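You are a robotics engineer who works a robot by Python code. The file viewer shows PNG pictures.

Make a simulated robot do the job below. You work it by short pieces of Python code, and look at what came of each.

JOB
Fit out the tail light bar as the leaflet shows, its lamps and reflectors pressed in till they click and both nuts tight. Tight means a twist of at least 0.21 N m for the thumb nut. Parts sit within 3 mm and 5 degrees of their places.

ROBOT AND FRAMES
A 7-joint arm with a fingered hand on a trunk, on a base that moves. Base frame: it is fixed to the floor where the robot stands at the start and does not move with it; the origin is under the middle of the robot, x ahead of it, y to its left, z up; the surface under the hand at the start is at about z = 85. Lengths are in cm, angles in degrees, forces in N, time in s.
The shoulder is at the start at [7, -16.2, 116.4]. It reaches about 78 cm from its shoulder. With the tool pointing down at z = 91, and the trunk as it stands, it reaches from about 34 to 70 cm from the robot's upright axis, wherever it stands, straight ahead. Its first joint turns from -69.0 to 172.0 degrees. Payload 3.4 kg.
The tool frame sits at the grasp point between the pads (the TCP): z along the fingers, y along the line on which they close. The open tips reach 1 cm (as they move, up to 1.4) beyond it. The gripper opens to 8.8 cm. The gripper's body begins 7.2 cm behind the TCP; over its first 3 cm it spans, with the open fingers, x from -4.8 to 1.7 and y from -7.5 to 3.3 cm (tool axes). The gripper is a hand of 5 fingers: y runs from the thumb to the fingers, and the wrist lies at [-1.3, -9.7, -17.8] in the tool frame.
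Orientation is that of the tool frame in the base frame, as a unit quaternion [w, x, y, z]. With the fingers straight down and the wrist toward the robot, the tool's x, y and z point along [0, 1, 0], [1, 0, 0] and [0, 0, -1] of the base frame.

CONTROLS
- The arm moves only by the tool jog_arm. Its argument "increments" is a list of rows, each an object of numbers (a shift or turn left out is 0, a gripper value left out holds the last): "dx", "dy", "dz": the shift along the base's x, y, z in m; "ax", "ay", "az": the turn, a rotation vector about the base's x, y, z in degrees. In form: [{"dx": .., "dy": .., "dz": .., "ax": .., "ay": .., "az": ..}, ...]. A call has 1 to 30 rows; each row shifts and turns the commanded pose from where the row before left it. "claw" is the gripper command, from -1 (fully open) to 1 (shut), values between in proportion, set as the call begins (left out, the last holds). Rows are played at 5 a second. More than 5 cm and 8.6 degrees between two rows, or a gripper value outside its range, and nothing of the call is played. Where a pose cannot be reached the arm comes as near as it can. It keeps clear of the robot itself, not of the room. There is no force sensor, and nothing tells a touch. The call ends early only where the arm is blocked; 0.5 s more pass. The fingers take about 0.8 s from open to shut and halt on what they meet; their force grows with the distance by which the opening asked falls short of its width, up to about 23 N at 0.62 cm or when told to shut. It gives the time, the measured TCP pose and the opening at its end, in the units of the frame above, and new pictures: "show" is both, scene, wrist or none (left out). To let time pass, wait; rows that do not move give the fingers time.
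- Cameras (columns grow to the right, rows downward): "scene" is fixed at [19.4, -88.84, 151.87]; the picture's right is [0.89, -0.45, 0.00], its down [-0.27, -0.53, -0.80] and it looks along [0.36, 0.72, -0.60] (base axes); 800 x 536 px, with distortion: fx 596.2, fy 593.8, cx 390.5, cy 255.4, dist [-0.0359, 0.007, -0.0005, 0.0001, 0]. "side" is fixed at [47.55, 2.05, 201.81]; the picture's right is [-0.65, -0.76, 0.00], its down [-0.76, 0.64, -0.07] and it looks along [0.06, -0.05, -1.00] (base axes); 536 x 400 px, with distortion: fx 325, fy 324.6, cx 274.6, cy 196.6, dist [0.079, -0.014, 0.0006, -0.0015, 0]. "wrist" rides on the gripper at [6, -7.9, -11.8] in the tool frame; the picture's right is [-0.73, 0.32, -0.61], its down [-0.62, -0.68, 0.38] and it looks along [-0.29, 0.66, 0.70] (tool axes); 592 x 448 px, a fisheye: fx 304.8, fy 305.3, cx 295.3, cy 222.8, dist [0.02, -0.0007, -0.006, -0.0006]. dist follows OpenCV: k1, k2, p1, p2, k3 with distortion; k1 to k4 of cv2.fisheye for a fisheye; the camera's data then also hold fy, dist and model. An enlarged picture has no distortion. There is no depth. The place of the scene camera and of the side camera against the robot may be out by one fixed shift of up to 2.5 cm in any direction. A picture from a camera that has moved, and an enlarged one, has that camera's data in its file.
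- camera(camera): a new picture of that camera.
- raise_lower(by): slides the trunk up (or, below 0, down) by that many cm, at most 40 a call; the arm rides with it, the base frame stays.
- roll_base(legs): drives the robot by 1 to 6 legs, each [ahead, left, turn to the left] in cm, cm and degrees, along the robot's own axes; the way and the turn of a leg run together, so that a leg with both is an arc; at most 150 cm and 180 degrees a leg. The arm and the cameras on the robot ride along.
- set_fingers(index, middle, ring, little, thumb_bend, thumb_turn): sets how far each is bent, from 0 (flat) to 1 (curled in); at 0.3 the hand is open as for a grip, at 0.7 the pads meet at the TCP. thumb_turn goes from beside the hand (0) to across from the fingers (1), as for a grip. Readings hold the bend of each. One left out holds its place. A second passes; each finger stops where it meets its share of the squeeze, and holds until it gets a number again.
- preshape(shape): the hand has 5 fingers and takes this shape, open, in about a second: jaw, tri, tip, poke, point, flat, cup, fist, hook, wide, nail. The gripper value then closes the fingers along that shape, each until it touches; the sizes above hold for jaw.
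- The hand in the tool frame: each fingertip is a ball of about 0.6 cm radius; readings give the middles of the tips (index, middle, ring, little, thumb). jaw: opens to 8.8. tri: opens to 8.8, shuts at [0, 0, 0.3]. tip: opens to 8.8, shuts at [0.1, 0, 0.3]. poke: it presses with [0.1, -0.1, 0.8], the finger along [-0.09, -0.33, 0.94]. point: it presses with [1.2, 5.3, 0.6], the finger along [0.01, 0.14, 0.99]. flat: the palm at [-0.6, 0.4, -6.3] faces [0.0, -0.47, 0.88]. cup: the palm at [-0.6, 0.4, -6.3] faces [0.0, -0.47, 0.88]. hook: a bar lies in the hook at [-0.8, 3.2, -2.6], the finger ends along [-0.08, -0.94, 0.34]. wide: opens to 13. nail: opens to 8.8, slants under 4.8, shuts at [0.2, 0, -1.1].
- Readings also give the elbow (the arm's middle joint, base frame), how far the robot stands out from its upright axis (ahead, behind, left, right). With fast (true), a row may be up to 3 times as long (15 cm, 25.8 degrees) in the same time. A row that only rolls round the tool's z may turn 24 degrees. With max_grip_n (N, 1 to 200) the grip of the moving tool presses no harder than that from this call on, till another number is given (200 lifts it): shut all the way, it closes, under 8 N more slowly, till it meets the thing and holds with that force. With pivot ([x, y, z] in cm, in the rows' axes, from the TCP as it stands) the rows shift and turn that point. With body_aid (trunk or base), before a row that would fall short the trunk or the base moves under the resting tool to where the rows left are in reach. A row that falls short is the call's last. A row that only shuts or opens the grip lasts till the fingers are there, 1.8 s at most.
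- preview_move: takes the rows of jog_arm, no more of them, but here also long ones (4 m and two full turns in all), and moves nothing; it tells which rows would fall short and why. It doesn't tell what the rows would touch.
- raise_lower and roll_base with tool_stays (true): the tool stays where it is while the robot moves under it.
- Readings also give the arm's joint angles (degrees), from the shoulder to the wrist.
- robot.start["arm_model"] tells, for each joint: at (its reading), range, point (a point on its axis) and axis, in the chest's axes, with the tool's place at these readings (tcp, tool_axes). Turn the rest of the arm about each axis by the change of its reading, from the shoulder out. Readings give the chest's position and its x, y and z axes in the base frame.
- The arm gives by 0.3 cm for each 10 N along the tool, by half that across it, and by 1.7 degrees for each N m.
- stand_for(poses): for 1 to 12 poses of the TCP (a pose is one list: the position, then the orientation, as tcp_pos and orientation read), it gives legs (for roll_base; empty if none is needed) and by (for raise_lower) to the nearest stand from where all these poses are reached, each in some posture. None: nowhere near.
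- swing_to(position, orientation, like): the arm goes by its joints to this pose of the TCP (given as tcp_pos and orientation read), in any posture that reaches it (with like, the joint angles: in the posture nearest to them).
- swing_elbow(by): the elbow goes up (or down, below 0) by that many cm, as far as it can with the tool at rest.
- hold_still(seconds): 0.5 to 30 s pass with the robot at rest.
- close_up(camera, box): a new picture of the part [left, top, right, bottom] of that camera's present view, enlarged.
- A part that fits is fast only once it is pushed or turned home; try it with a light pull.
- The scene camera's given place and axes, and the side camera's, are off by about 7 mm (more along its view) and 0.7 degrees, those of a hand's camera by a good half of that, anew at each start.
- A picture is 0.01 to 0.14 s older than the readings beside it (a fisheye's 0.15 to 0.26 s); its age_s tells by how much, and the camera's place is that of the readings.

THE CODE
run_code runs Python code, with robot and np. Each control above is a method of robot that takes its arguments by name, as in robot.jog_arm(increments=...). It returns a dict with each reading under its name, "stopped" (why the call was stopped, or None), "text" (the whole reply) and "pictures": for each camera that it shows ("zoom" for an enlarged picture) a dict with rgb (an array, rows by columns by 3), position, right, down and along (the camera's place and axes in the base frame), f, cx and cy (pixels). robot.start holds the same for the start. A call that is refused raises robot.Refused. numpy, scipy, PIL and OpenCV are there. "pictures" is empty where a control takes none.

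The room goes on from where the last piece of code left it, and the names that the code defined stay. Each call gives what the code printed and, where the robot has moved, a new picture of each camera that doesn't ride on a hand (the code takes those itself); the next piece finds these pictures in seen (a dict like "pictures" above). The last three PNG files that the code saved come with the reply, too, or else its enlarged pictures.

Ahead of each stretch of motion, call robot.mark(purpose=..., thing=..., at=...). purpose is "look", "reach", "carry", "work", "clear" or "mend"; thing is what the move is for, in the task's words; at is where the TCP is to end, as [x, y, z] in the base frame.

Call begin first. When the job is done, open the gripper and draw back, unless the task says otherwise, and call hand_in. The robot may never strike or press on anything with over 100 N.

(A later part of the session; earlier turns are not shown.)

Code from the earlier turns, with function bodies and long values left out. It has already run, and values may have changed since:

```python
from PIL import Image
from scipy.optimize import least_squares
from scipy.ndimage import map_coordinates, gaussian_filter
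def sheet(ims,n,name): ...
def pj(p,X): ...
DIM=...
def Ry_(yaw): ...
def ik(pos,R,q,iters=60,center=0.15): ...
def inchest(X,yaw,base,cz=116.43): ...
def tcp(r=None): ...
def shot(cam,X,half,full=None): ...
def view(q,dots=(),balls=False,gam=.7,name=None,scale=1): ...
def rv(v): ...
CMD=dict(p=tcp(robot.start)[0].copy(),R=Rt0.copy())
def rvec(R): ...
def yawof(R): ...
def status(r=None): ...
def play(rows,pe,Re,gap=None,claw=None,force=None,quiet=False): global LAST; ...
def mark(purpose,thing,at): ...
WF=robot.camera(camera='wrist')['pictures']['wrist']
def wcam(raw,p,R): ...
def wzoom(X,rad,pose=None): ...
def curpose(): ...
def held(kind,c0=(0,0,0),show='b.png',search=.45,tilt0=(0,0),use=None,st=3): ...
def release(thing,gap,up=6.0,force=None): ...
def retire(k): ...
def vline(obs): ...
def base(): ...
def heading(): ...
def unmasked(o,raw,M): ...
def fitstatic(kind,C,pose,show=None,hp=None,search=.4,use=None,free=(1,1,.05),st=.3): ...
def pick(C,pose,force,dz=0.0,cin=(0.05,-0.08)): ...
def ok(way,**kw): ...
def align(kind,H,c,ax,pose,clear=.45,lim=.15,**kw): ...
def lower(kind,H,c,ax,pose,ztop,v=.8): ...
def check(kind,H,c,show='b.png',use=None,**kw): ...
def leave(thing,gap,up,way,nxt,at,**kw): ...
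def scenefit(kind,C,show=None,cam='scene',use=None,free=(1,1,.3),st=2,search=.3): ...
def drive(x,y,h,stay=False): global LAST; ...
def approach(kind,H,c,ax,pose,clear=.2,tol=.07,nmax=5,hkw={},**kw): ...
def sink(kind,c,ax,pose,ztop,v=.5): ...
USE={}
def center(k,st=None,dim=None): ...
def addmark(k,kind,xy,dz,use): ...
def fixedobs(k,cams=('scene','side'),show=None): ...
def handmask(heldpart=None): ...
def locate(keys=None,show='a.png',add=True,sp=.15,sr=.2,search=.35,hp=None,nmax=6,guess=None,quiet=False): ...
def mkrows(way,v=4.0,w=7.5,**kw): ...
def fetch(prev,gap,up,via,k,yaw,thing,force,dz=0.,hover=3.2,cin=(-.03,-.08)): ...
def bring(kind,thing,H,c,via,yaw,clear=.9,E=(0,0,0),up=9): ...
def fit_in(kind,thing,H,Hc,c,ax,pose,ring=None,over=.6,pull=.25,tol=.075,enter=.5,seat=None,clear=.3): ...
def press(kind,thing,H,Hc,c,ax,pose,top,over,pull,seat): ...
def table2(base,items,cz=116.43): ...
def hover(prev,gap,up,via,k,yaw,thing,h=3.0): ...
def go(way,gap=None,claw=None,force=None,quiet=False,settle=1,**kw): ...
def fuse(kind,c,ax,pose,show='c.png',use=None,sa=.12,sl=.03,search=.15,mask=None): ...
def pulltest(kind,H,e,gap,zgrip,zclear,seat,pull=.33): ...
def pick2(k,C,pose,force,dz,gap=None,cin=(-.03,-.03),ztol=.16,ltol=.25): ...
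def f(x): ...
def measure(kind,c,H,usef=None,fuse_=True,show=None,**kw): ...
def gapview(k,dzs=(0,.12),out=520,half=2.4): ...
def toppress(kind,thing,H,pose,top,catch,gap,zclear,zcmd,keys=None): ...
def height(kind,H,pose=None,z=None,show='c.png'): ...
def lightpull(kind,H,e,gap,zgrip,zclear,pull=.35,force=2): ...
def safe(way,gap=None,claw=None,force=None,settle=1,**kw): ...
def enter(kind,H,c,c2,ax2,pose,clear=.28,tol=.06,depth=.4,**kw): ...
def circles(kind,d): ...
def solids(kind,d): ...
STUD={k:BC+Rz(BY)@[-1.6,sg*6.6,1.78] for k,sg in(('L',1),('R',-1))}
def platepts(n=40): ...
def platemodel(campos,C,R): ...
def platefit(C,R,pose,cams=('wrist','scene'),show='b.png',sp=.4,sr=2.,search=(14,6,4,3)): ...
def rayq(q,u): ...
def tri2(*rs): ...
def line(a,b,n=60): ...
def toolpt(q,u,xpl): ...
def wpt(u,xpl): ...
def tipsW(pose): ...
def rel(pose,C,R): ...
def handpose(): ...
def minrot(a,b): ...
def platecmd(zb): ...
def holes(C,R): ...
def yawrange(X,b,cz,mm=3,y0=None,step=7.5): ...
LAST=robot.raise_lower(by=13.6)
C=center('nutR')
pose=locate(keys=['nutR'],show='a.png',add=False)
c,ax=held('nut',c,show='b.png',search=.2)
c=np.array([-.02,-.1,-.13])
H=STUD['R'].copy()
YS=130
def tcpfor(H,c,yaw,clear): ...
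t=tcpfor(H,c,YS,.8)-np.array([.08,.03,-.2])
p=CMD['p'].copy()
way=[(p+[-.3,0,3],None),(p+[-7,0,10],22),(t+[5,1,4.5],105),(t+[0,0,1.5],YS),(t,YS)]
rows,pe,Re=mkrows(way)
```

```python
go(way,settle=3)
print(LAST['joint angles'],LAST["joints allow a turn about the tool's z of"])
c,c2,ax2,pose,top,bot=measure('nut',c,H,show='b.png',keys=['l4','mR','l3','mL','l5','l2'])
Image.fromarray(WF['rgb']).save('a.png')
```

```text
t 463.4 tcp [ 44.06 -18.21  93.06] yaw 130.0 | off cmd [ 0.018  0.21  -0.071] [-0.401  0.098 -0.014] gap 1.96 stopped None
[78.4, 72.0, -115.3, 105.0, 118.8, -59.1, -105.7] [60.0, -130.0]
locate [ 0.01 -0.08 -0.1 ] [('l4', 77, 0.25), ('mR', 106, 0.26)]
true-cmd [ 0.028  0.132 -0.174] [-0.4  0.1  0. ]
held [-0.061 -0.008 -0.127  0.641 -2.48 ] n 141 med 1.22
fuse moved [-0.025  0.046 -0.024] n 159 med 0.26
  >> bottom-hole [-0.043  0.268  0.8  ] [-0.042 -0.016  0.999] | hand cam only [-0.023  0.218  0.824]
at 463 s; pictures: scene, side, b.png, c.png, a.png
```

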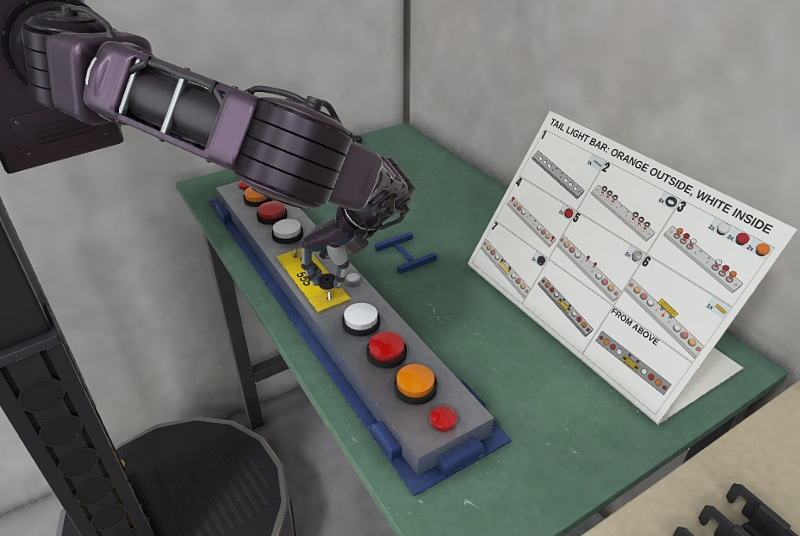

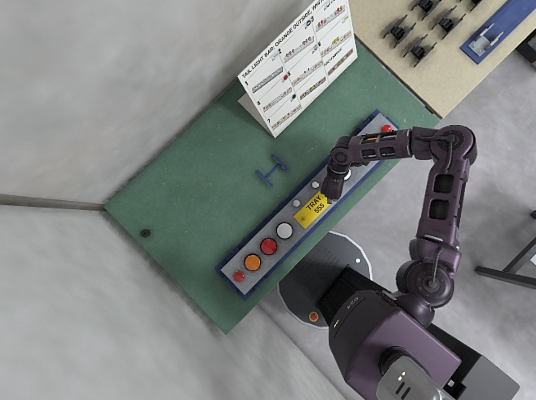

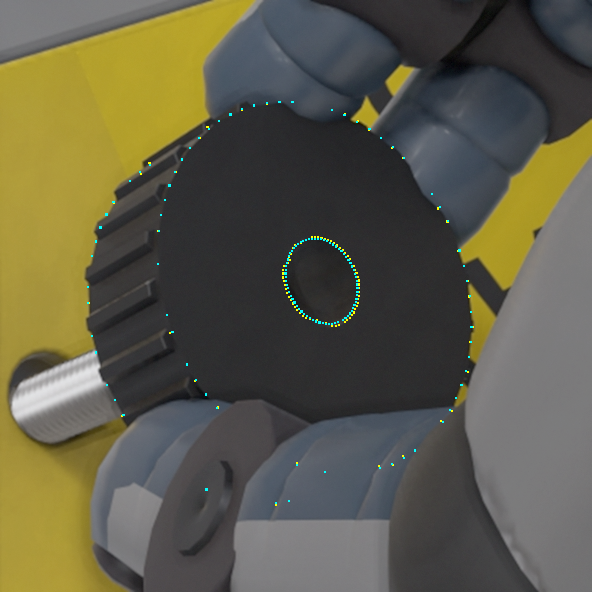

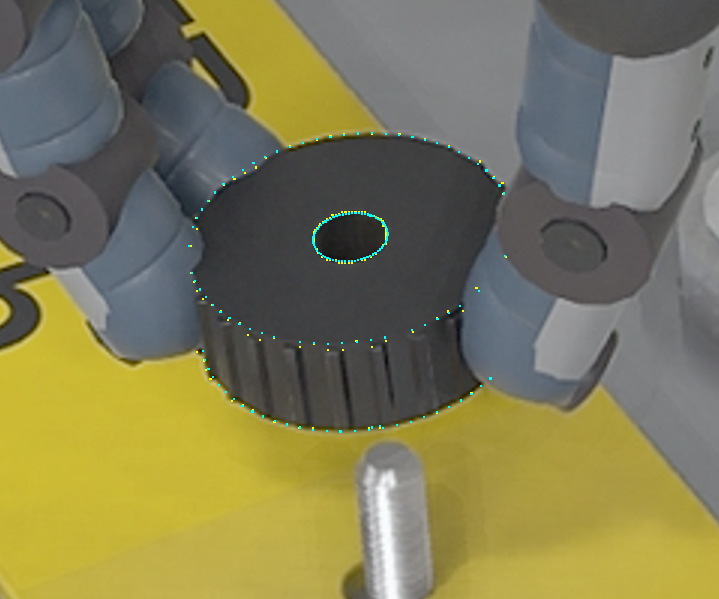

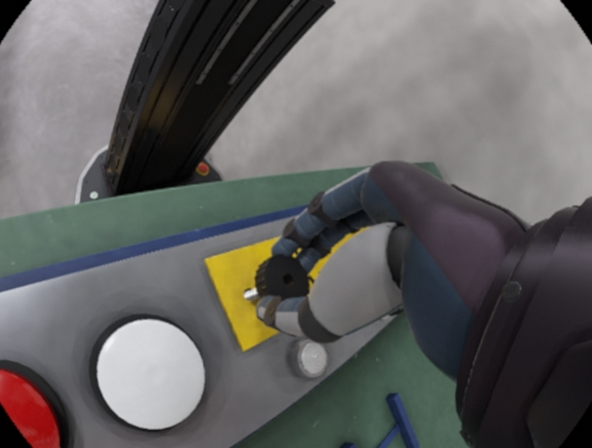

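```python
def nutfit(pose,top,axis,free_dim=False,show='c.png',cams=('wrist','scene'),st=3.,sp=.5,search=(5,4,3,2.5),prior=None):
    """top centre and axis of a nut from its top rim and bore, in the hand camera and the fixed cameras"""
    Q=[]
    if 'wrist' in cams:
        raw=wzoom(top,2.0,pose)
        if raw is not None: Q.append(wcam(raw,*pose))
    for cam in('scene','side'):
        if cam in cams: q=shot(cam,top-[0,0,.5],3); Q.append(q)
    x0=np.r_[top,np.degrees(np.cross([0,0,1],axis))[:2],ND['R'],ND['Ri']]; x=x0.copy()
    an=np.linspace(0,2*np.pi,72,endpoint=False); AN=np.r_[an,an[::2]]; ID=np.r_[np.zeros(72,int),np.ones(36,int)]
    def P(x,AN,ID): return x[:3]+(np.c_[np.cos(AN),np.sin(AN),0*AN]*x[5+ID][:,None])@rv([x[3],x[4],0]).T
    for it,w in enumerate(search):
        O=[]
        for q in Q:
            U=pj(q,P(x,AN,ID)); D=pj(q,P(x,AN+.01,ID))-U; Nn=np.c_[D[:,1],-D[:,0]]; Nn/=np.linalg.norm(Nn,axis=1)[:,None]
            ctr=pj(q,x[:3])[0]; Nn*=np.sign(((U-ctr)*Nn).sum(1))[:,None]
            sc=q['f']/np.linalg.norm(x[:3]-q['position']); ww=w*(1.8 if q['cam']=='wrist' else .8)
            im=np.log(gaussian_filter(q['rgb'].astype(np.float32).mean(2),.9 if q['cam']=='wrist' else .6)+6)
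            s=np.arange(-ww,ww+.01,.25); S=U[:,None]+Nn[:,None]*s[None,:,None]; V=map_coordinates(im,[S[...,1],S[...,0]],order=1); G=np.gradient(V,axis=1)*4
            lin=np.gradient(np.exp(V),axis=1)*4
            dcam=q['position']-x[:3]; rad=np.c_[np.cos(AN),np.sin(AN),0*AN]; far=(rad@dcam<0)
            g=np.where((ID==1)[:,None]|far[:,None],lin,np.abs(lin)); j=g.argmax(1); ar=np.arange(len(j))
            k=(np.abs(G[ar,j])>.02)&(j>0)&(j<len(s)-1)&((ID==1)|far)
            # drop points hidden by a fingertip
            X=P(x,AN,ID)
            for b in tipsW(pose)[[0,1,4]]:
                for hgt in(0,.7,1.4,2.2):
                    o=b-pose[0]; o[2]=0; B=b+[0,0,hgt]+o/np.linalg.norm(o)*min(hgt,1.4)*.5
                    d=X-q['position']; L=np.linalg.norm(d,axis=1); d=d/L[:,None]; tt=(B-q['position'])@d.T; dist=np.linalg.norm(B-q['position']-d*tt[:,None],axis=1)
                    k&=~((dist<.78)&(tt<L+.5))
            O.append((q,AN[k],ID[k],(U+Nn*s[j][:,None])[k],Nn[k],1.5 if q['cam']=='wrist' else .5))
        def f(x):
            f.r=[((pj(q,P(x,a,i))-E)*Nn).sum(1)/sg if len(a) else np.zeros(0) for q,a,i,E,Nn,sg in O]; r=np.concatenate(f.r)
            return np.r_[r/(1+(r/(3 if it==0 else 1.2))**2)**.42/1.5,(x-x0)/np.r_[np.ones(3)*sp,st,st,[.05 if free_dim else 1e-4]*2]]
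        res=least_squares(f,x); x=res.x
    f(x); sd=np.sqrt(np.diag(np.linalg.inv(res.jac.T@res.jac)))
    print('nut',x.round(3),'sd',sd[:5].round(2),[(o[0]['cam'],len(r),round(float(np.median(np.abs(r))),2)) for o,r in zip(O,f.r) if len(r)])
    if show:
        ims=[]
        for q,a,i,E,Nn,sg in O:
            s=1 if q['cam']=='wrist' else 3; im=view(q,[E,pj(q,P(x,a,i))] if len(a) else [],scale=s,gam=.5)
            if s>1: uu=pj(q,x[:3]-[0,0,.6])[0]*3; im=im.crop((uu[0]-296,uu[1]-296,uu[0]+296,uu[1]+296))
            ims.append(im.resize((592,592)))
        sheet(ims,len(ims),show)
    if free_dim: ND['R'],ND['Ri']=x[5:7]
    return x[:3],rv([x[3],x[4],0])[:,2]
ND=dict(R=1.39,Ri=.33)
top,axis=nutfit(pose,top,pose[1]@ax2,free_dim=True); print('bottom-stud',top-axis*1.483-H)
```

```text
nut [ 44.103 -18.192  93.035   0.81   -3.437   1.383   0.323] sd [0.01 0.02 0.02 0.72 0.6 ] [('wrist', 43, 0.68), ('scene', 54, 0.82)]
bottom-stud [-0.01   0.283  0.776]
at 463 s; pictures: c.png
```

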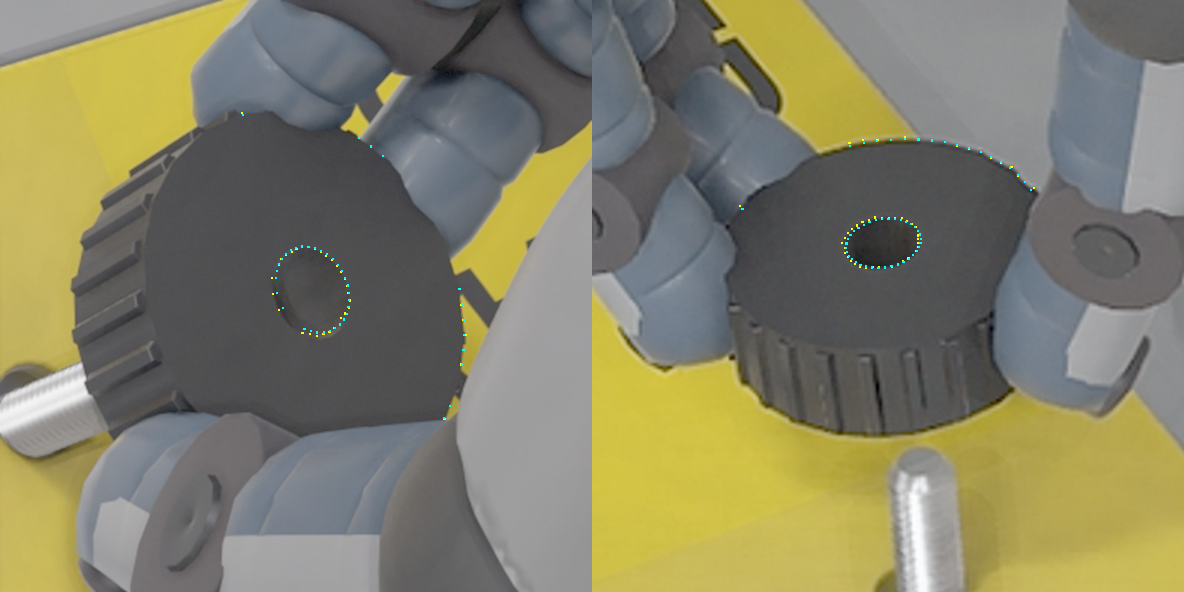

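```python
def nutline(pose,top,axis,clear,k=1.,v=.3,level=True,kl=1.):
    bot=top-axis*1.483; dR=rv(rvec(minrot(axis,np.array([0,0,1.])))*kl) if level else np.eye(3)
    nb=pose[0]+dR@(bot-pose[0]); d=H+[0,0,clear]-nb; d[:2]*=k
    go([(CMD['p']+d,dR@CMD['R'])],v=v,w=1.5,settle=3,quiet=True); return pose[1].T@(top-pose[0]),pose[1].T@axis
KEYS=['l4','mR','l3','mL','l5','l2']
def nutsee(c,a,show='c.png',**kw):
    pose=locate(keys=KEYS,hp=('nut',c),show=None,add=False)
    c1,a1=held('nut',c,show=None,search=.15,tilt0=(0,0))
    top,axis=nutfit(pose,pose[0]+pose[1]@c1,pose[1]@((a+a1)/2),show=show,st=1.2,**kw)
    print('  >> bottom-stud',top-axis*1.483-H,'axis',axis,'in hand',pose[1].T@(top-pose[0])); return pose,top,axis
axis=(axis+pose[1]@ax2)/2; axis/=np.linalg.norm(axis)
mark('carry','thumb nut',tcpfor(H,c,YS,-.1))
c,a=nutline(pose,top,axis,.3)
pose,top,axis=nutsee(c,a)
```

```text
locate [ 0.12 -0.01 -0.11] [('l4', 74, 0.25), ('mR', 93, 0.28)]
true-cmd [ 0.068  0.064 -0.162] [-0.3 -0.2  0. ]
held [-0.107  0.008 -0.111  0.19   1.127] n 141 med 0.92
nut [ 44.26  -18.526  92.616  -1.666   2.125   1.383   0.323] sd [0.01 0.02 0.02 0.44 0.5 ] [('wrist', 32, 1.12), ('scene', 55, 0.51)]
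  >> bottom-stud [ 0.003 -0.115  0.356] axis [0.037 0.029 0.999] in hand [-0.096  0.038 -0.121]
at 465 s; pictures: scene, side, c.png
```

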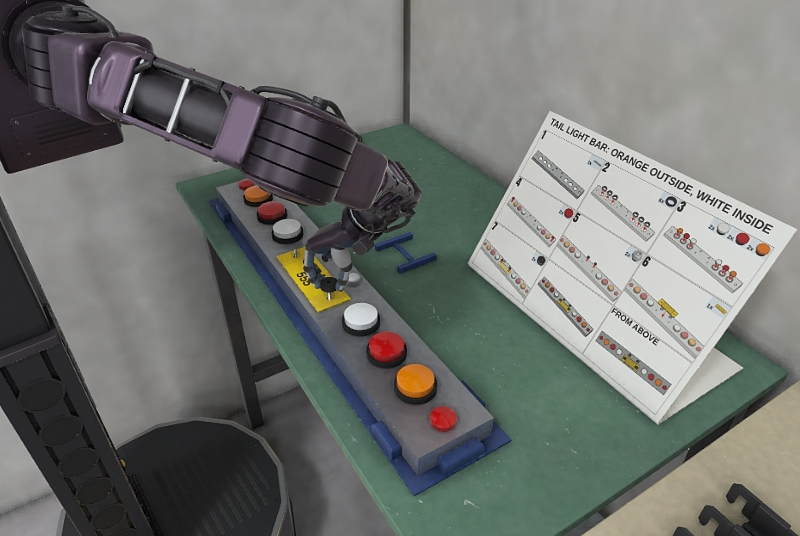

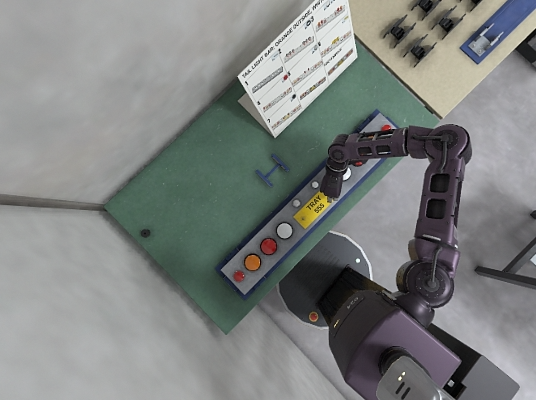

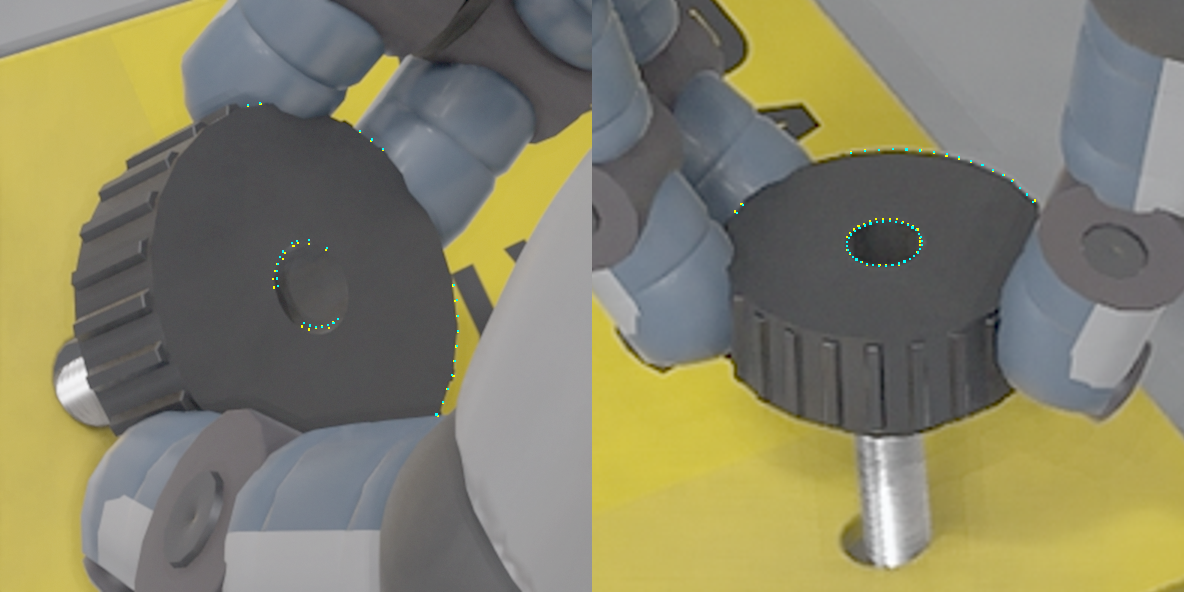

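```python
c=pose[1].T@(top-pose[0]); a=pose[1].T@axis
Rn=rv([.3,0,0])@Ry_(YS); dR=Rn@CMD['R'].T; bot=top-axis*1.483; nb=pose[0]+dR@(bot-pose[0]); d=H+[0,0,.15]-nb; print(d,dR@axis)
go([(CMD['p']+d,Rn)],v=.2,w=1.5,settle=3,quiet=True)
pose,top,axis=nutsee(c,a)
```

```text
[-0.072  0.088 -0.209] [-0.014  0.009  1.   ]
locate [ 0.11 -0.02 -0.13] [('l4', 79, 0.22), ('mR', 90, 0.48)]
true-cmd [ 0.101  0.102 -0.163] [-0.1 -0.  -0.1]
held [-0.065 -0.011 -0.106 -1.823  0.851] n 132 med 1.18
nut [ 44.188 -18.36   92.337   0.424   0.097   1.383   0.323] sd [0.01 0.02 0.02 0.54 0.57] [('wrist', 26, 1.49), ('scene', 53, 0.51)]
  >> bottom-stud [-0.016  0.105  0.076] axis [ 0.002 -0.007  1.   ] in hand [-0.103  0.088 -0.048]
at 467 s; pictures: scene, side, c.png
```

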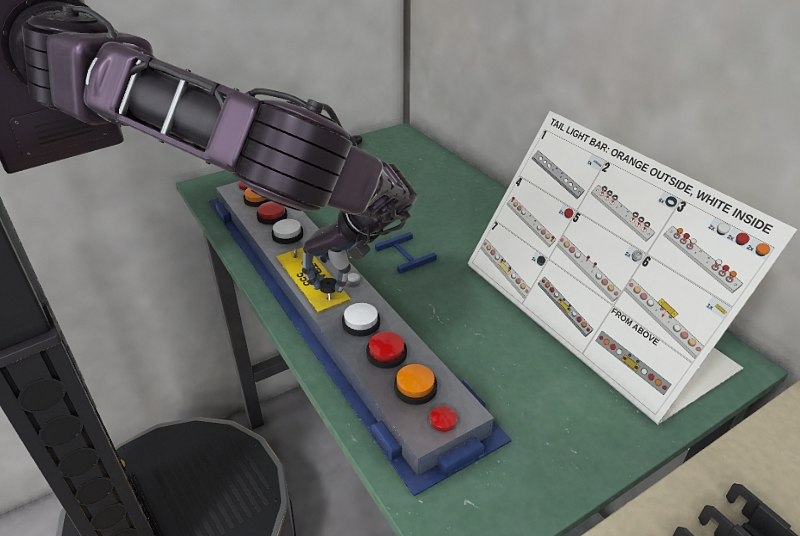

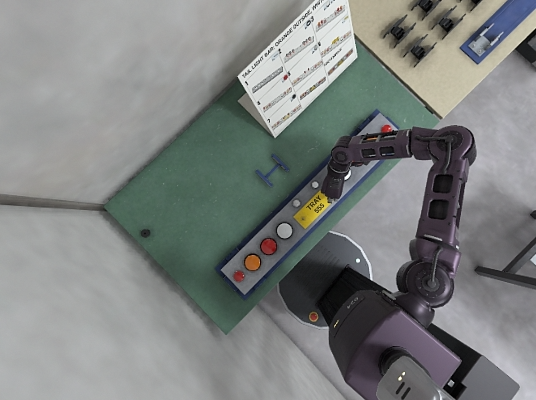

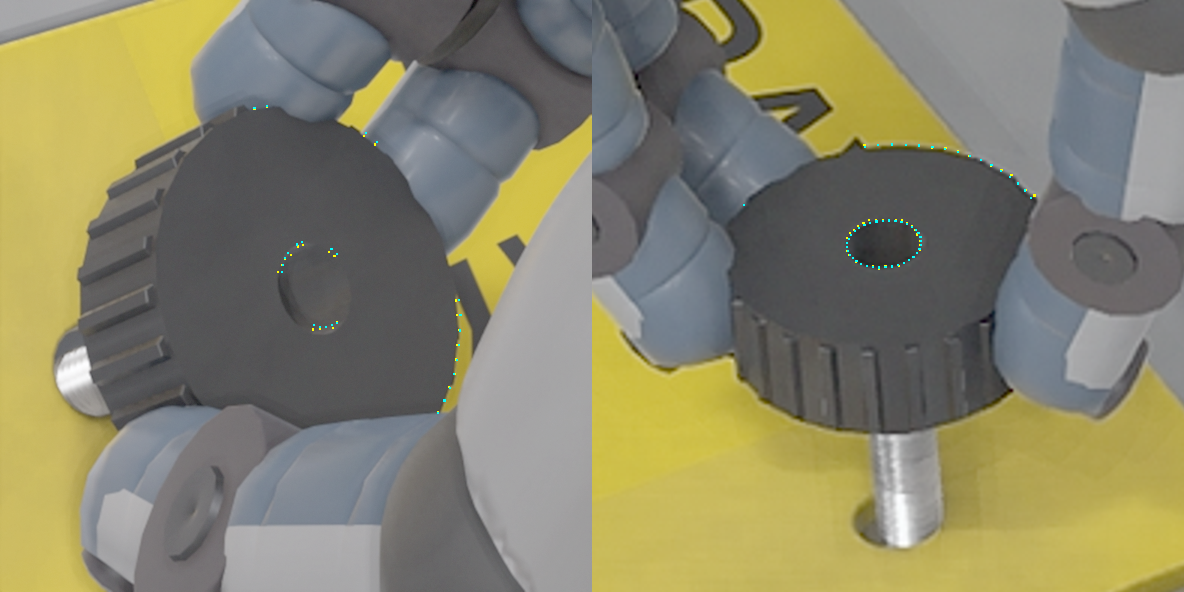

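```python
c=np.array([-.07,.0,-.1]); a=np.array([0,0,-1.])
go([(CMD['p']+[.03,-.055,-.05],None),(CMD['p']+[.03,-.055,-.42],None)],v=.15,blend=.02,settle=3)
pose,top,axis=nutsee(c,a)
xs=scenefit('nut',np.r_[H[:2],top[2]],show=None,free=(.3,.01,.5),st=1,search=.15)
```

```text
t 468.5 tcp [ 44.21 -18.51  91.88] yaw 130.0 | off cmd [ 0.115  0.141 -0.152] [-0.046 -0.029 -0.014] gap 2.02 stopped None
locate [-0.05 -0.01  0.04] [('l4', 79, 0.25), ('mR', 89, 0.27)]
true-cmd [ 0.065  0.13  -0.115] [-0.1 -0.   0. ]
held [-0.086  0.026 -0.055 -0.686 -0.632] n 115 med 0.62
nut [ 44.193 -18.473  92.032   0.789  -0.351   1.383   0.323] sd [0.01 0.02 0.02 0.45 0.53] [('wrist', 38, 0.94), ('scene', 54, 0.59)]
  >> bottom-stud [ 0.001  0.001 -0.229] axis [-0.006 -0.014  1.   ] in hand [-0.057  0.015 -0.114]
scene nut [ 44.189 -18.454  92.031  -0.051  -0.08 ] d [-0.012  0.    -0.001] med 0.28
at 469 s; pictures: scene, side, c.png
```

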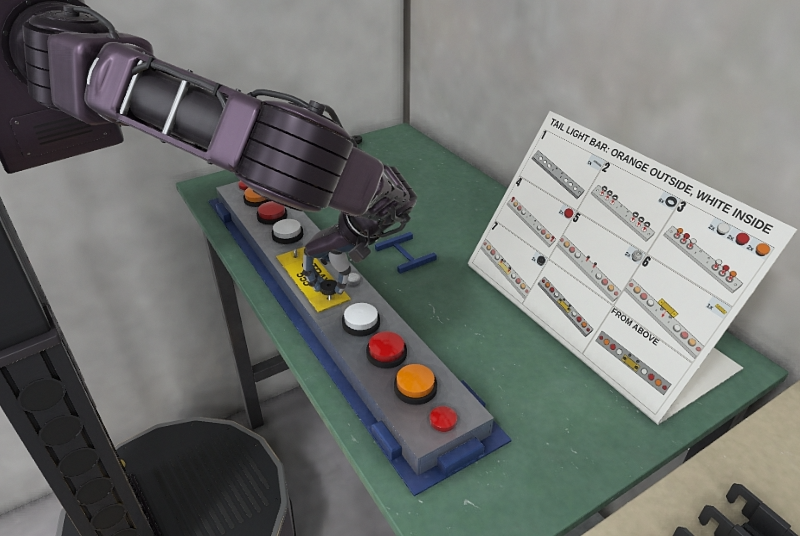

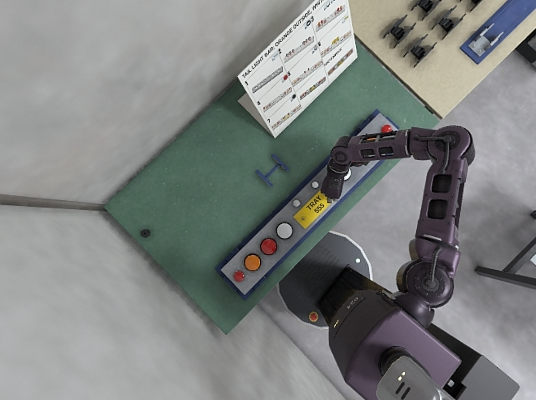

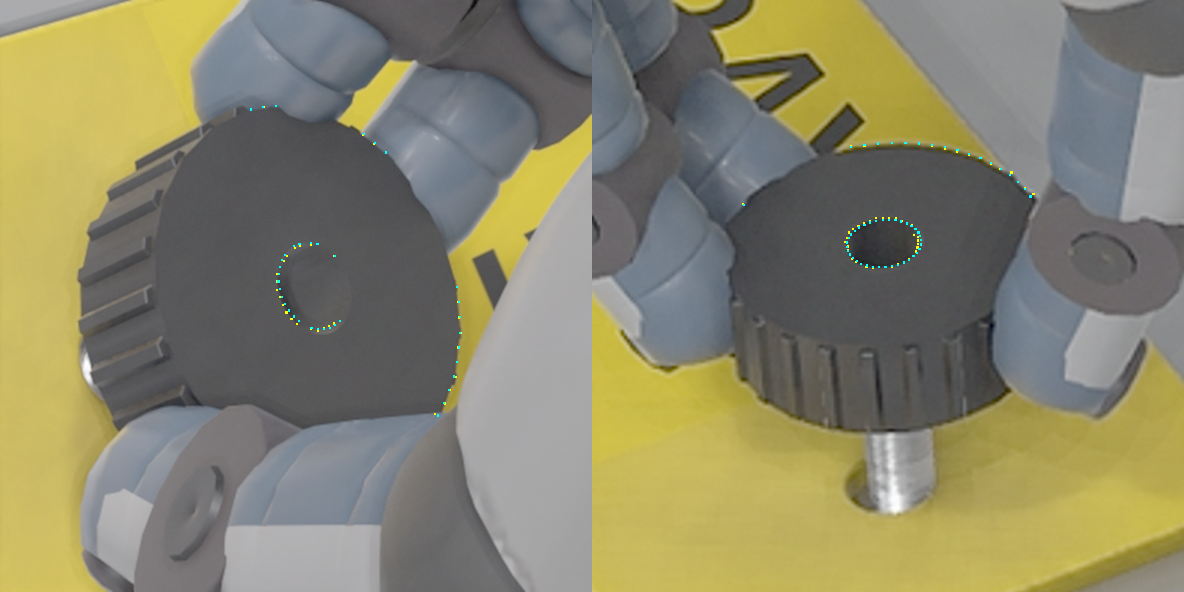

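```python
def nutz(z0,show=None):
    x=scenefit('nut',np.r_[H[:2],z0],show=show,free=(.3,.01,.6),st=1,search=.35); return x[2]
zn=92.03
for i in range(3):
    go([(CMD['p']+[0,0,-.33],None)],v=.2,settle=2,quiet=True)
    z2=nutz(zn-.25); print('tcp',tcp()[0],'nut top',z2,'moved',z2-zn); mv=zn-z2; zn=z2
    if mv<.2: break
pose,top,axis=nutsee(c,a)
```

```text
scene nut [ 44.22  -18.454  91.761   0.32   -0.129] d [ 0.019 -0.    -0.019] med 0.29
tcp [ 44.24 -18.58  91.78] nut top 91.7606969297922 moved -0.26930307020779765
scene nut [ 44.18  -18.454  91.381   0.114  -0.098] d [-0.021  0.    -0.129] med 0.29
tcp [ 43.96 -18.52  91.3 ] nut top 91.38136287473922 moved -0.3793340550529791
scene nut [ 44.156 -18.454  91.167  -0.038  -0.034] d [-0.045  0.     0.035] med 0.27
tcp [ 44.07 -18.49  90.96] nut top 91.16679965469376 moved -0.2145632200454628
locate [ 0.07 -0.01  0.02] [('l4', 79, 0.24), ('mR', 90, 0.49)]
true-cmd [ 0.046  0.152 -0.057] [-0.1 -0.   0. ]
held [-0.11   0.031 -0.123  0.172  0.057] n 137 med 0.9
nut [ 44.188 -18.365  91.08    0.598  -0.756   1.383   0.323] sd [0.01 0.02 0.02 0.44 0.5 ] [('wrist', 35, 0.61), ('scene', 57, 0.58)]
  >> bottom-stud [ 0.006  0.105 -1.181] axis [-0.013 -0.01   1.   ] in hand [-0.123  0.073 -0.095]
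at 472 s; pictures: scene, side, c.png
```

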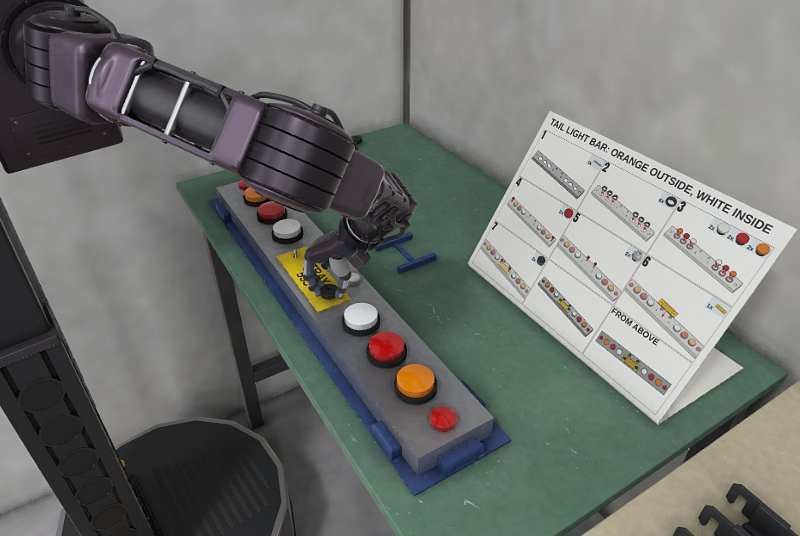

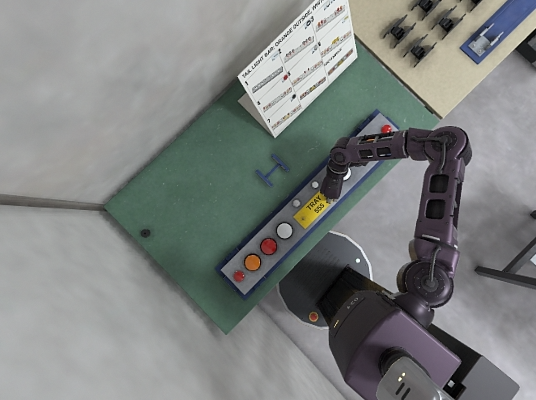

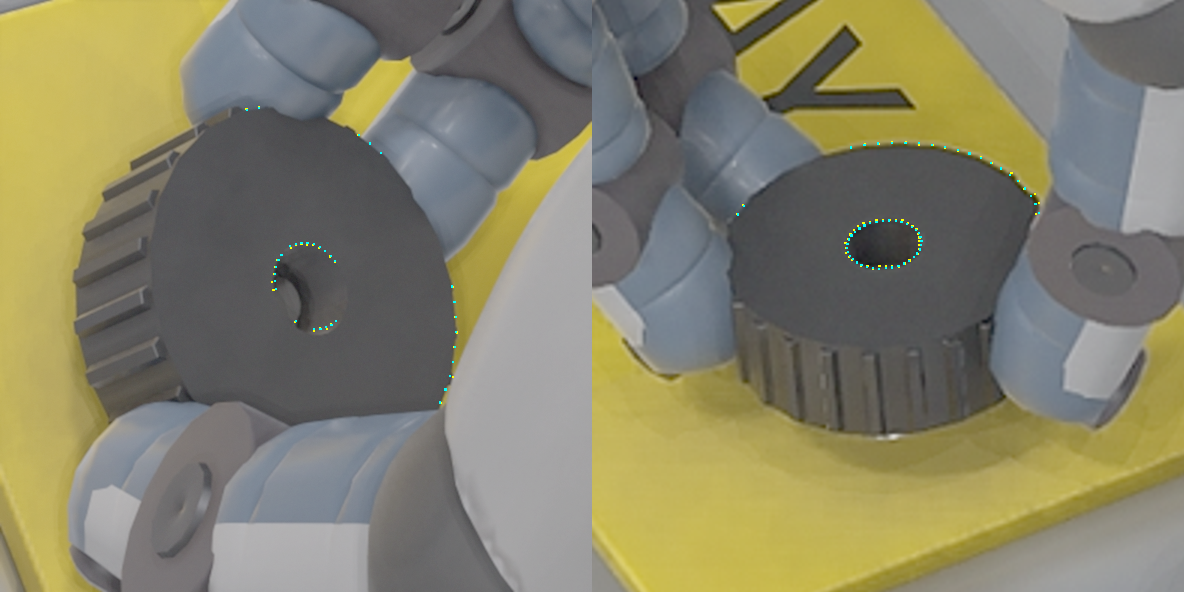

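```python
print(robot.preview_move(increments=[{'az':-8.}]*18)['text'])
mark('work','thumb nut',np.r_[H[:2],90.9])
go([(CMD['p']+[0,-.03,-.14],None)],v=.2,settle=2,quiet=True)
z2=nutz(zn-.05); print('tcp',tcp()[0],'nut top',z2,'moved',z2-zn); zn=z2
off=np.array([.07,.08,0]); zc=CMD['p'][2]; cn=np.array([-.08,.01,0])
way=[(np.r_[(H-off-Ry_(y)@cn)[:2],zc-.04*(130-y)/130],y) for y in (100,70,40,10)]
go(way,w=7.5,v=1,blend=.01,settle=3)
print(LAST['joint angles'],LAST["joints allow a turn about the tool's z of"])
pose,top,axis=nutsee(c,a)
z2=nutz(zn-.05,'a.png'); print('nut top',z2,'moved',z2-zn); zn=z2
```

```text
every row is in reach
fingertips at the last pose, as now bent (base frame): [[45.8, -18.2, 90.7], [45.5, -19.7, 90.7], [43.3, -20.5, 96.5], [43.0, -21.4, 96.9], [42.5, -18.0, 90.8]]
scene nut [ 44.155 -18.454  91.166  -0.056  -0.154] d [-0.047  0.     0.049] med 0.25
tcp [ 44.06 -18.51  90.92] nut top 91.16579673669149 moved -0.001002918002271258
t 477.7 tcp [ 44.14 -18.34  90.99] yaw 10.1 | off cmd [0.032 0.117 0.125] [0.133 0.337 0.066] gap 2.06 stopped None
[51.7, 81.7, -107.7, 134.6, -3.1, -52.7, 94.3] [20.0, -30.0]
locate [ 0.05  0.01 -0.14] [('l4', 47, 0.26), ('mR', 126, 0.49), ('l3', 91, 0.25), ('mL', 159, 0.49), ('l5', 71, 0.29)]
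true-cmd [ 0.085  0.123 -0.011] [0.3 0.4 0. ]
held [-0.095 -0.031 -0.339  1.003 -0.456] n 128 med 0.63
nut [ 44.176 -18.456  91.158  -0.28    0.337   1.383   0.323] sd [0.01 0.01 0.01 0.44 0.55] [('wrist', 46, 1.2), ('scene', 54, 0.89)]
  >> bottom-stud [-0.034 -0.009 -1.104] axis [0.006 0.005 1.   ] in hand [-0.116 -0.039 -0.304]
scene nut [ 44.157 -18.454  91.133  -0.074  -0.181] d [-0.045  0.     0.017] med 0.25
nut top 91.13305157734185 moved -0.03274515934964484
at 478 s; pictures: scene, side, c.png, a.png
```

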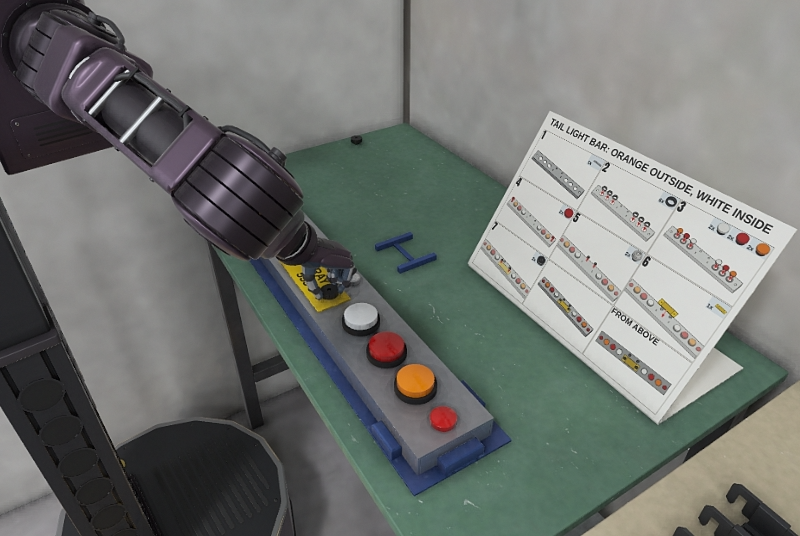

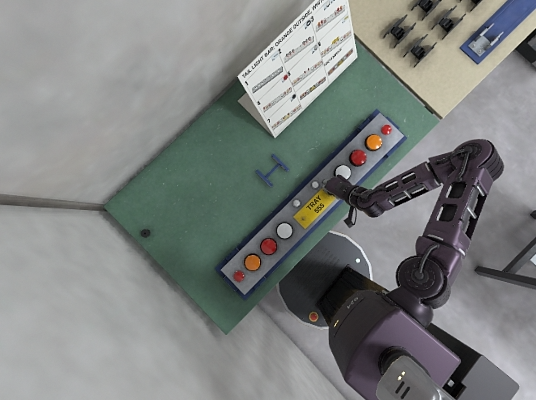

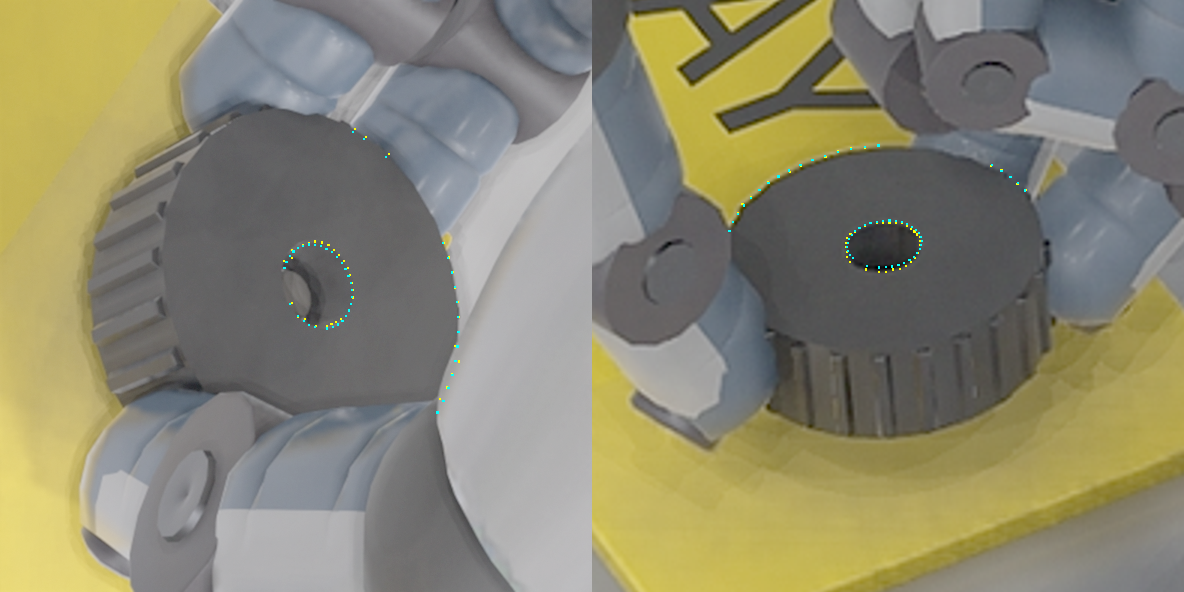

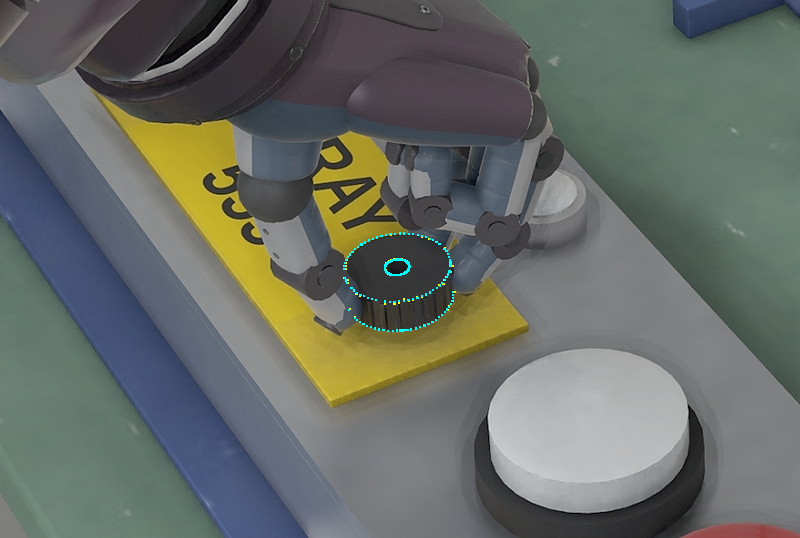

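```python
def rollrows(deg,w):
    N=int(np.ceil(abs(deg)/w+1.5))
    while True:
        k=np.arange(N); s=np.minimum(np.minimum((k+1)/2.5,(N-k)/2.5),1); s=s/s.sum()*deg
        if np.abs(s).max()<=w*1.03: break
        N+=1
    return [{'az':float(x)} for x in s]
for hi,lo in [(150,-5),(165,-10),(180,-20)]:
    rows=rollrows(hi-10,15)+rollrows(lo-hi,15)
    print(hi,lo,len(rows),robot.preview_move(increments=rows[:30])['text'][:400])
b=base(); b[2]=heading(); q=np.array(LAST['joint angles'])
for y in list(range(10,181,15)):
    q,e,m,P=ik(*inchest(np.r_[H[:2],90.9],y,b,130.),q,25); print(y,q.round(0),round(e,2),round(m))
```

```text
150 -5 23 every row is in reach
fingertips at the last pose, as now bent (base frame): [[45.6, -17.7, 90.5], [45.7, -19.2, 90.5], [43.6, -20.4, 96.3], [43.4, -21.4, 96.7], [42.5, -18.2, 90.6]]
165 -10 26 every row is in reach
fingertips at the last pose, as now bent (base frame): [[45.7, -17.8, 90.5], [45.6, -19.3, 90.5], [43.5, -20.4, 96.3], [43.2, -21.3, 96.7], [42.5, -18.1, 90.6]]
180 -20 28 every row is in reach
fingertips at the last pose, as now bent (base frame): [[45.8, -18.1, 90.5], [45.4, -19.6, 90.5], [43.1, -20.2, 96.3], [42.7, -21.1, 96.7], [42.6, -17.8, 90.6]]
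10 [ 39.  82. -95. 133.  -4. -52.  93.] 0.0 11
25 [ 34.  85. -88. 130.  -1. -36.  79.] 0.0 14
40 [ 32.  86. -85. 126.  11. -23.  56.] 0.0 18
55 [ 37.  86. -87. 121.  50. -15.   7.] 0.0 23
70 [ 39.  85. -85. 116.  95. -20. -47.] 0.0 28
85 [ 36.  82. -78. 112. 109. -32. -71.] 0.0 32
100 [ 34.  78. -72. 107. 111. -46. -85.] 0.0 35
115 [ 36.  74. -70. 104. 110. -58. -95.] 0.0 23
130 [  42.   71.  -75.  101.  109.  -68. -104.] 0.0 13
145 [  53.   67.  -86.   99.  108.  -74. -114.] 0.0 7
160 [  64.   63. -100.   98.  108.  -77. -123.] 0.0 4
175 [  73.   59. -112.   99.  106.  -78. -131.] 0.0 3
at 478 s; pictures: scene, side
```

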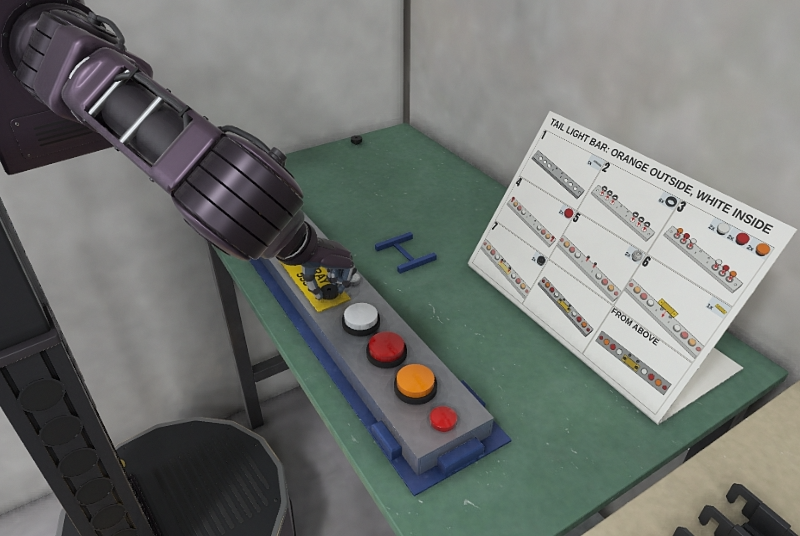

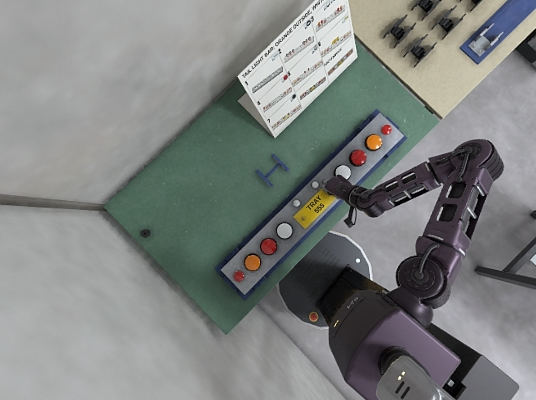

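```python
def strokerows(y0,y1,wf,ws,zone=(32,82)):
    """roll-only rows from yaw y0 to y1, slower where the wrist has to swing fast"""
    Y=np.linspace(y0,y1,400); dz=np.maximum(np.maximum(zone[0]-Y,Y-zone[1]),0); w=ws+(wf-ws)*np.clip(dz/25,0,1)
    c=np.r_[0,np.cumsum(np.abs(np.diff(Y))/w[1:])]; N=int(np.ceil(c[-1]+1.5))
    while True:
        k=np.arange(N); s=np.minimum(np.minimum((k+1)/2.5,(N-k)/2.5),1); s=s/s.sum()*c[-1]
        if s.max()<=1.04: break
        N+=1
    ys=np.interp(np.r_[0,np.cumsum(s)],c,Y); return [{'az':float(d)} for d in np.diff(ys)]
def shiftrow(d,R=None):
    a=np.zeros(3) if R is None else rvec(R@CMD['R'].T)
    return dict(zip(('dx','dy','dz','ax','ay','az'),map(float,np.r_[np.array(d)/100,a])))
OFF=np.array([.07,.12,-.15]); ZONE=(32,82)
def rewind(ztop,hi,gap=4.2):
    y0=yawof(CMD['R'])%360; y0=y0-360 if y0>270 else y0
    P=np.r_[H[:2],ztop-.22]-OFF; rows=[shiftrow(P-CMD['p'],Ry_(y0))]+strokerows(y0,hi,16,11,ZONE)
    return play(rows,P,Ry_(hi),gap=gap,quiet=True)
def stroke(hi,lo,force=3.5,wf=12,ws=8,settle=1):
    play([{}],CMD['p'],CMD['R'],claw=1.,force=force,quiet=True); g=LAST['finger_gap']
    play(strokerows(hi,lo,wf,ws,ZONE)+[{}]*settle,CMD['p'],Ry_(lo),quiet=True); return g
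mark('work','thumb nut',np.r_[H[:2],zn-.25])
rewind(zn-.02,165); status(); print(LAST['joint angles'])
z1=nutz(zn); print('after rewind',z1-zn)
g=stroke(165,-5); status(); print(g,LAST['joint angles'])
z2=nutz(zn-.05,'a.png'); print('nut top',z2,'moved',z2-zn); zn=z2
```

```text
t 481.1 tcp [ 44.26 -18.44  91.08] yaw 165.3 | off cmd [0.128 0.134 0.037] [ 0.049 -0.252  0.298] gap 4.22 stopped None
[74.5, 61.2, -112.9, 99.0, 110.0, -74.2, -126.7]
scene nut [ 44.156 -18.454  91.134  -0.068  -0.098] d [-0.046 -0.     0.001] med 0.27
after rewind 0.0006581860494350167
t 486.7 tcp [ 44.25 -18.43  91.08] yaw -4.9 | off cmd [0.118 0.144 0.037] [0.169 0.155 0.056] gap 1.89 stopped None
2.1 [46.1, 77.3, -102.8, 135.9, -2.0, -67.3, 105.9]
scene nut [ 44.153 -18.454  91.086   0.007  -0.109] d [-0.048  0.     0.003] med 0.27
nut top 91.0862891265678 moved -0.04676245077403962
at 487 s; pictures: scene, side, a.png
```

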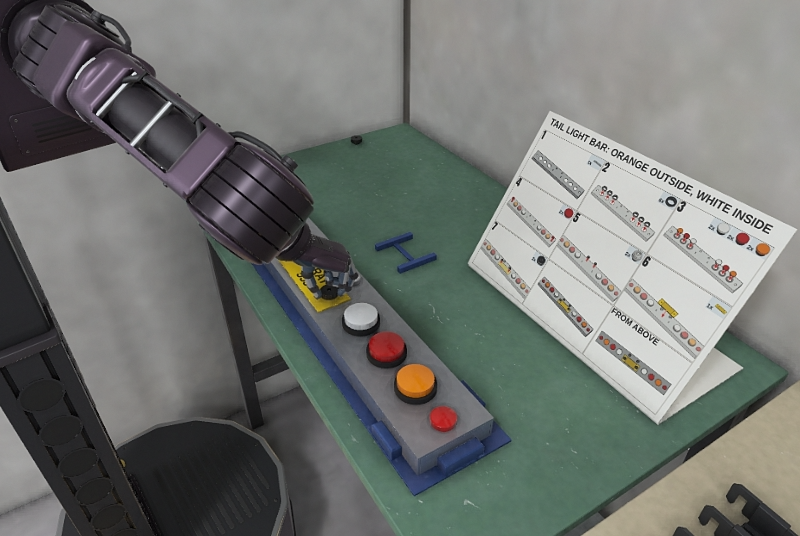

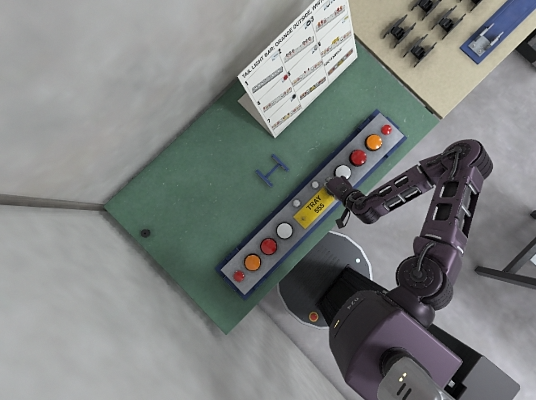

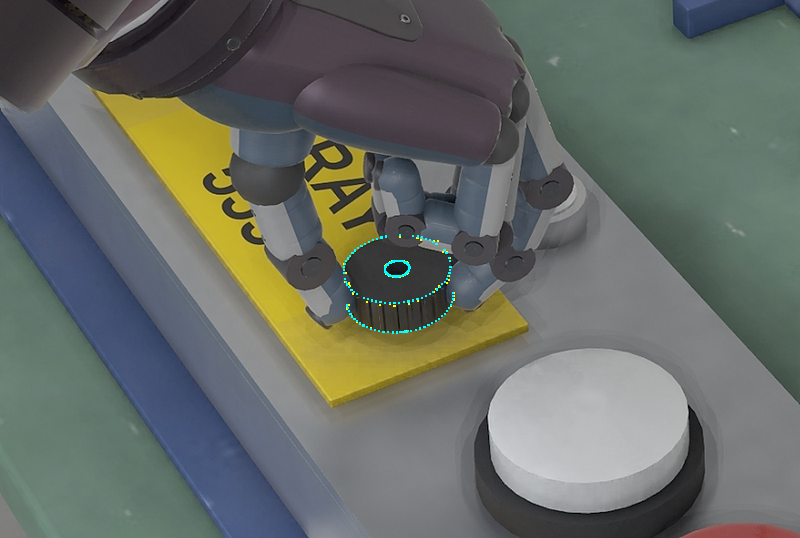

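```python
OFF=np.array([.08,.12,-.05])
for i in range(4):
    rewind(zn-.02,165); g=stroke(165,-5); status()
    z2=nutz(zn-.04,'a.png'); print('nut top %.3f moved %.3f'%(z2,z2-zn),g); mv=zn-z2; zn=z2
    if mv<.038: break
```

```text
t 496.6 tcp [ 44.2  -18.48  90.74] yaw -4.9 | off cmd [ 0.078  0.094 -0.156] [0.422 0.387 0.056] gap 2.05 stopped None
scene nut [ 44.155 -18.454  91.046   0.     -0.132] d [-0.047 -0.    -0.   ] med 0.26
nut top 91.046 moved -0.040 1.98
t 507.5 tcp [ 44.27 -18.5   90.93] yaw -5.1 | off cmd [0.148 0.074 0.074] [-0.063  0.408 -0.106] gap 2.1 stopped None
scene nut [ 44.167 -18.454  90.988   0.07   -0.03 ] d [-0.035  0.    -0.017] med 0.48
nut top 90.988 moved -0.057 2.07
t 517.9 tcp [ 44.17 -18.63  90.81] yaw -5.1 | off cmd [ 0.048 -0.056  0.012] [ 0.331  0.148 -0.106] gap 2.31 stopped None
scene nut [ 44.165 -18.454  90.945   0.08   -0.143] d [-0.036 -0.    -0.004] med 0.48
nut top 90.945 moved -0.044 2.11
t 528.1 tcp [ 44.32 -18.46  90.67] yaw -5.1 | off cmd [ 0.198  0.114 -0.085] [ 0.338  0.31  -0.106] gap 2.19 stopped None
scene nut [ 44.167 -18.454  90.904   0.062  -0.112] d [-0.034  0.    -0.001] med 0.26
nut top 90.904 moved -0.041 2.11
at 528 s; pictures: scene, side, a.png
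```

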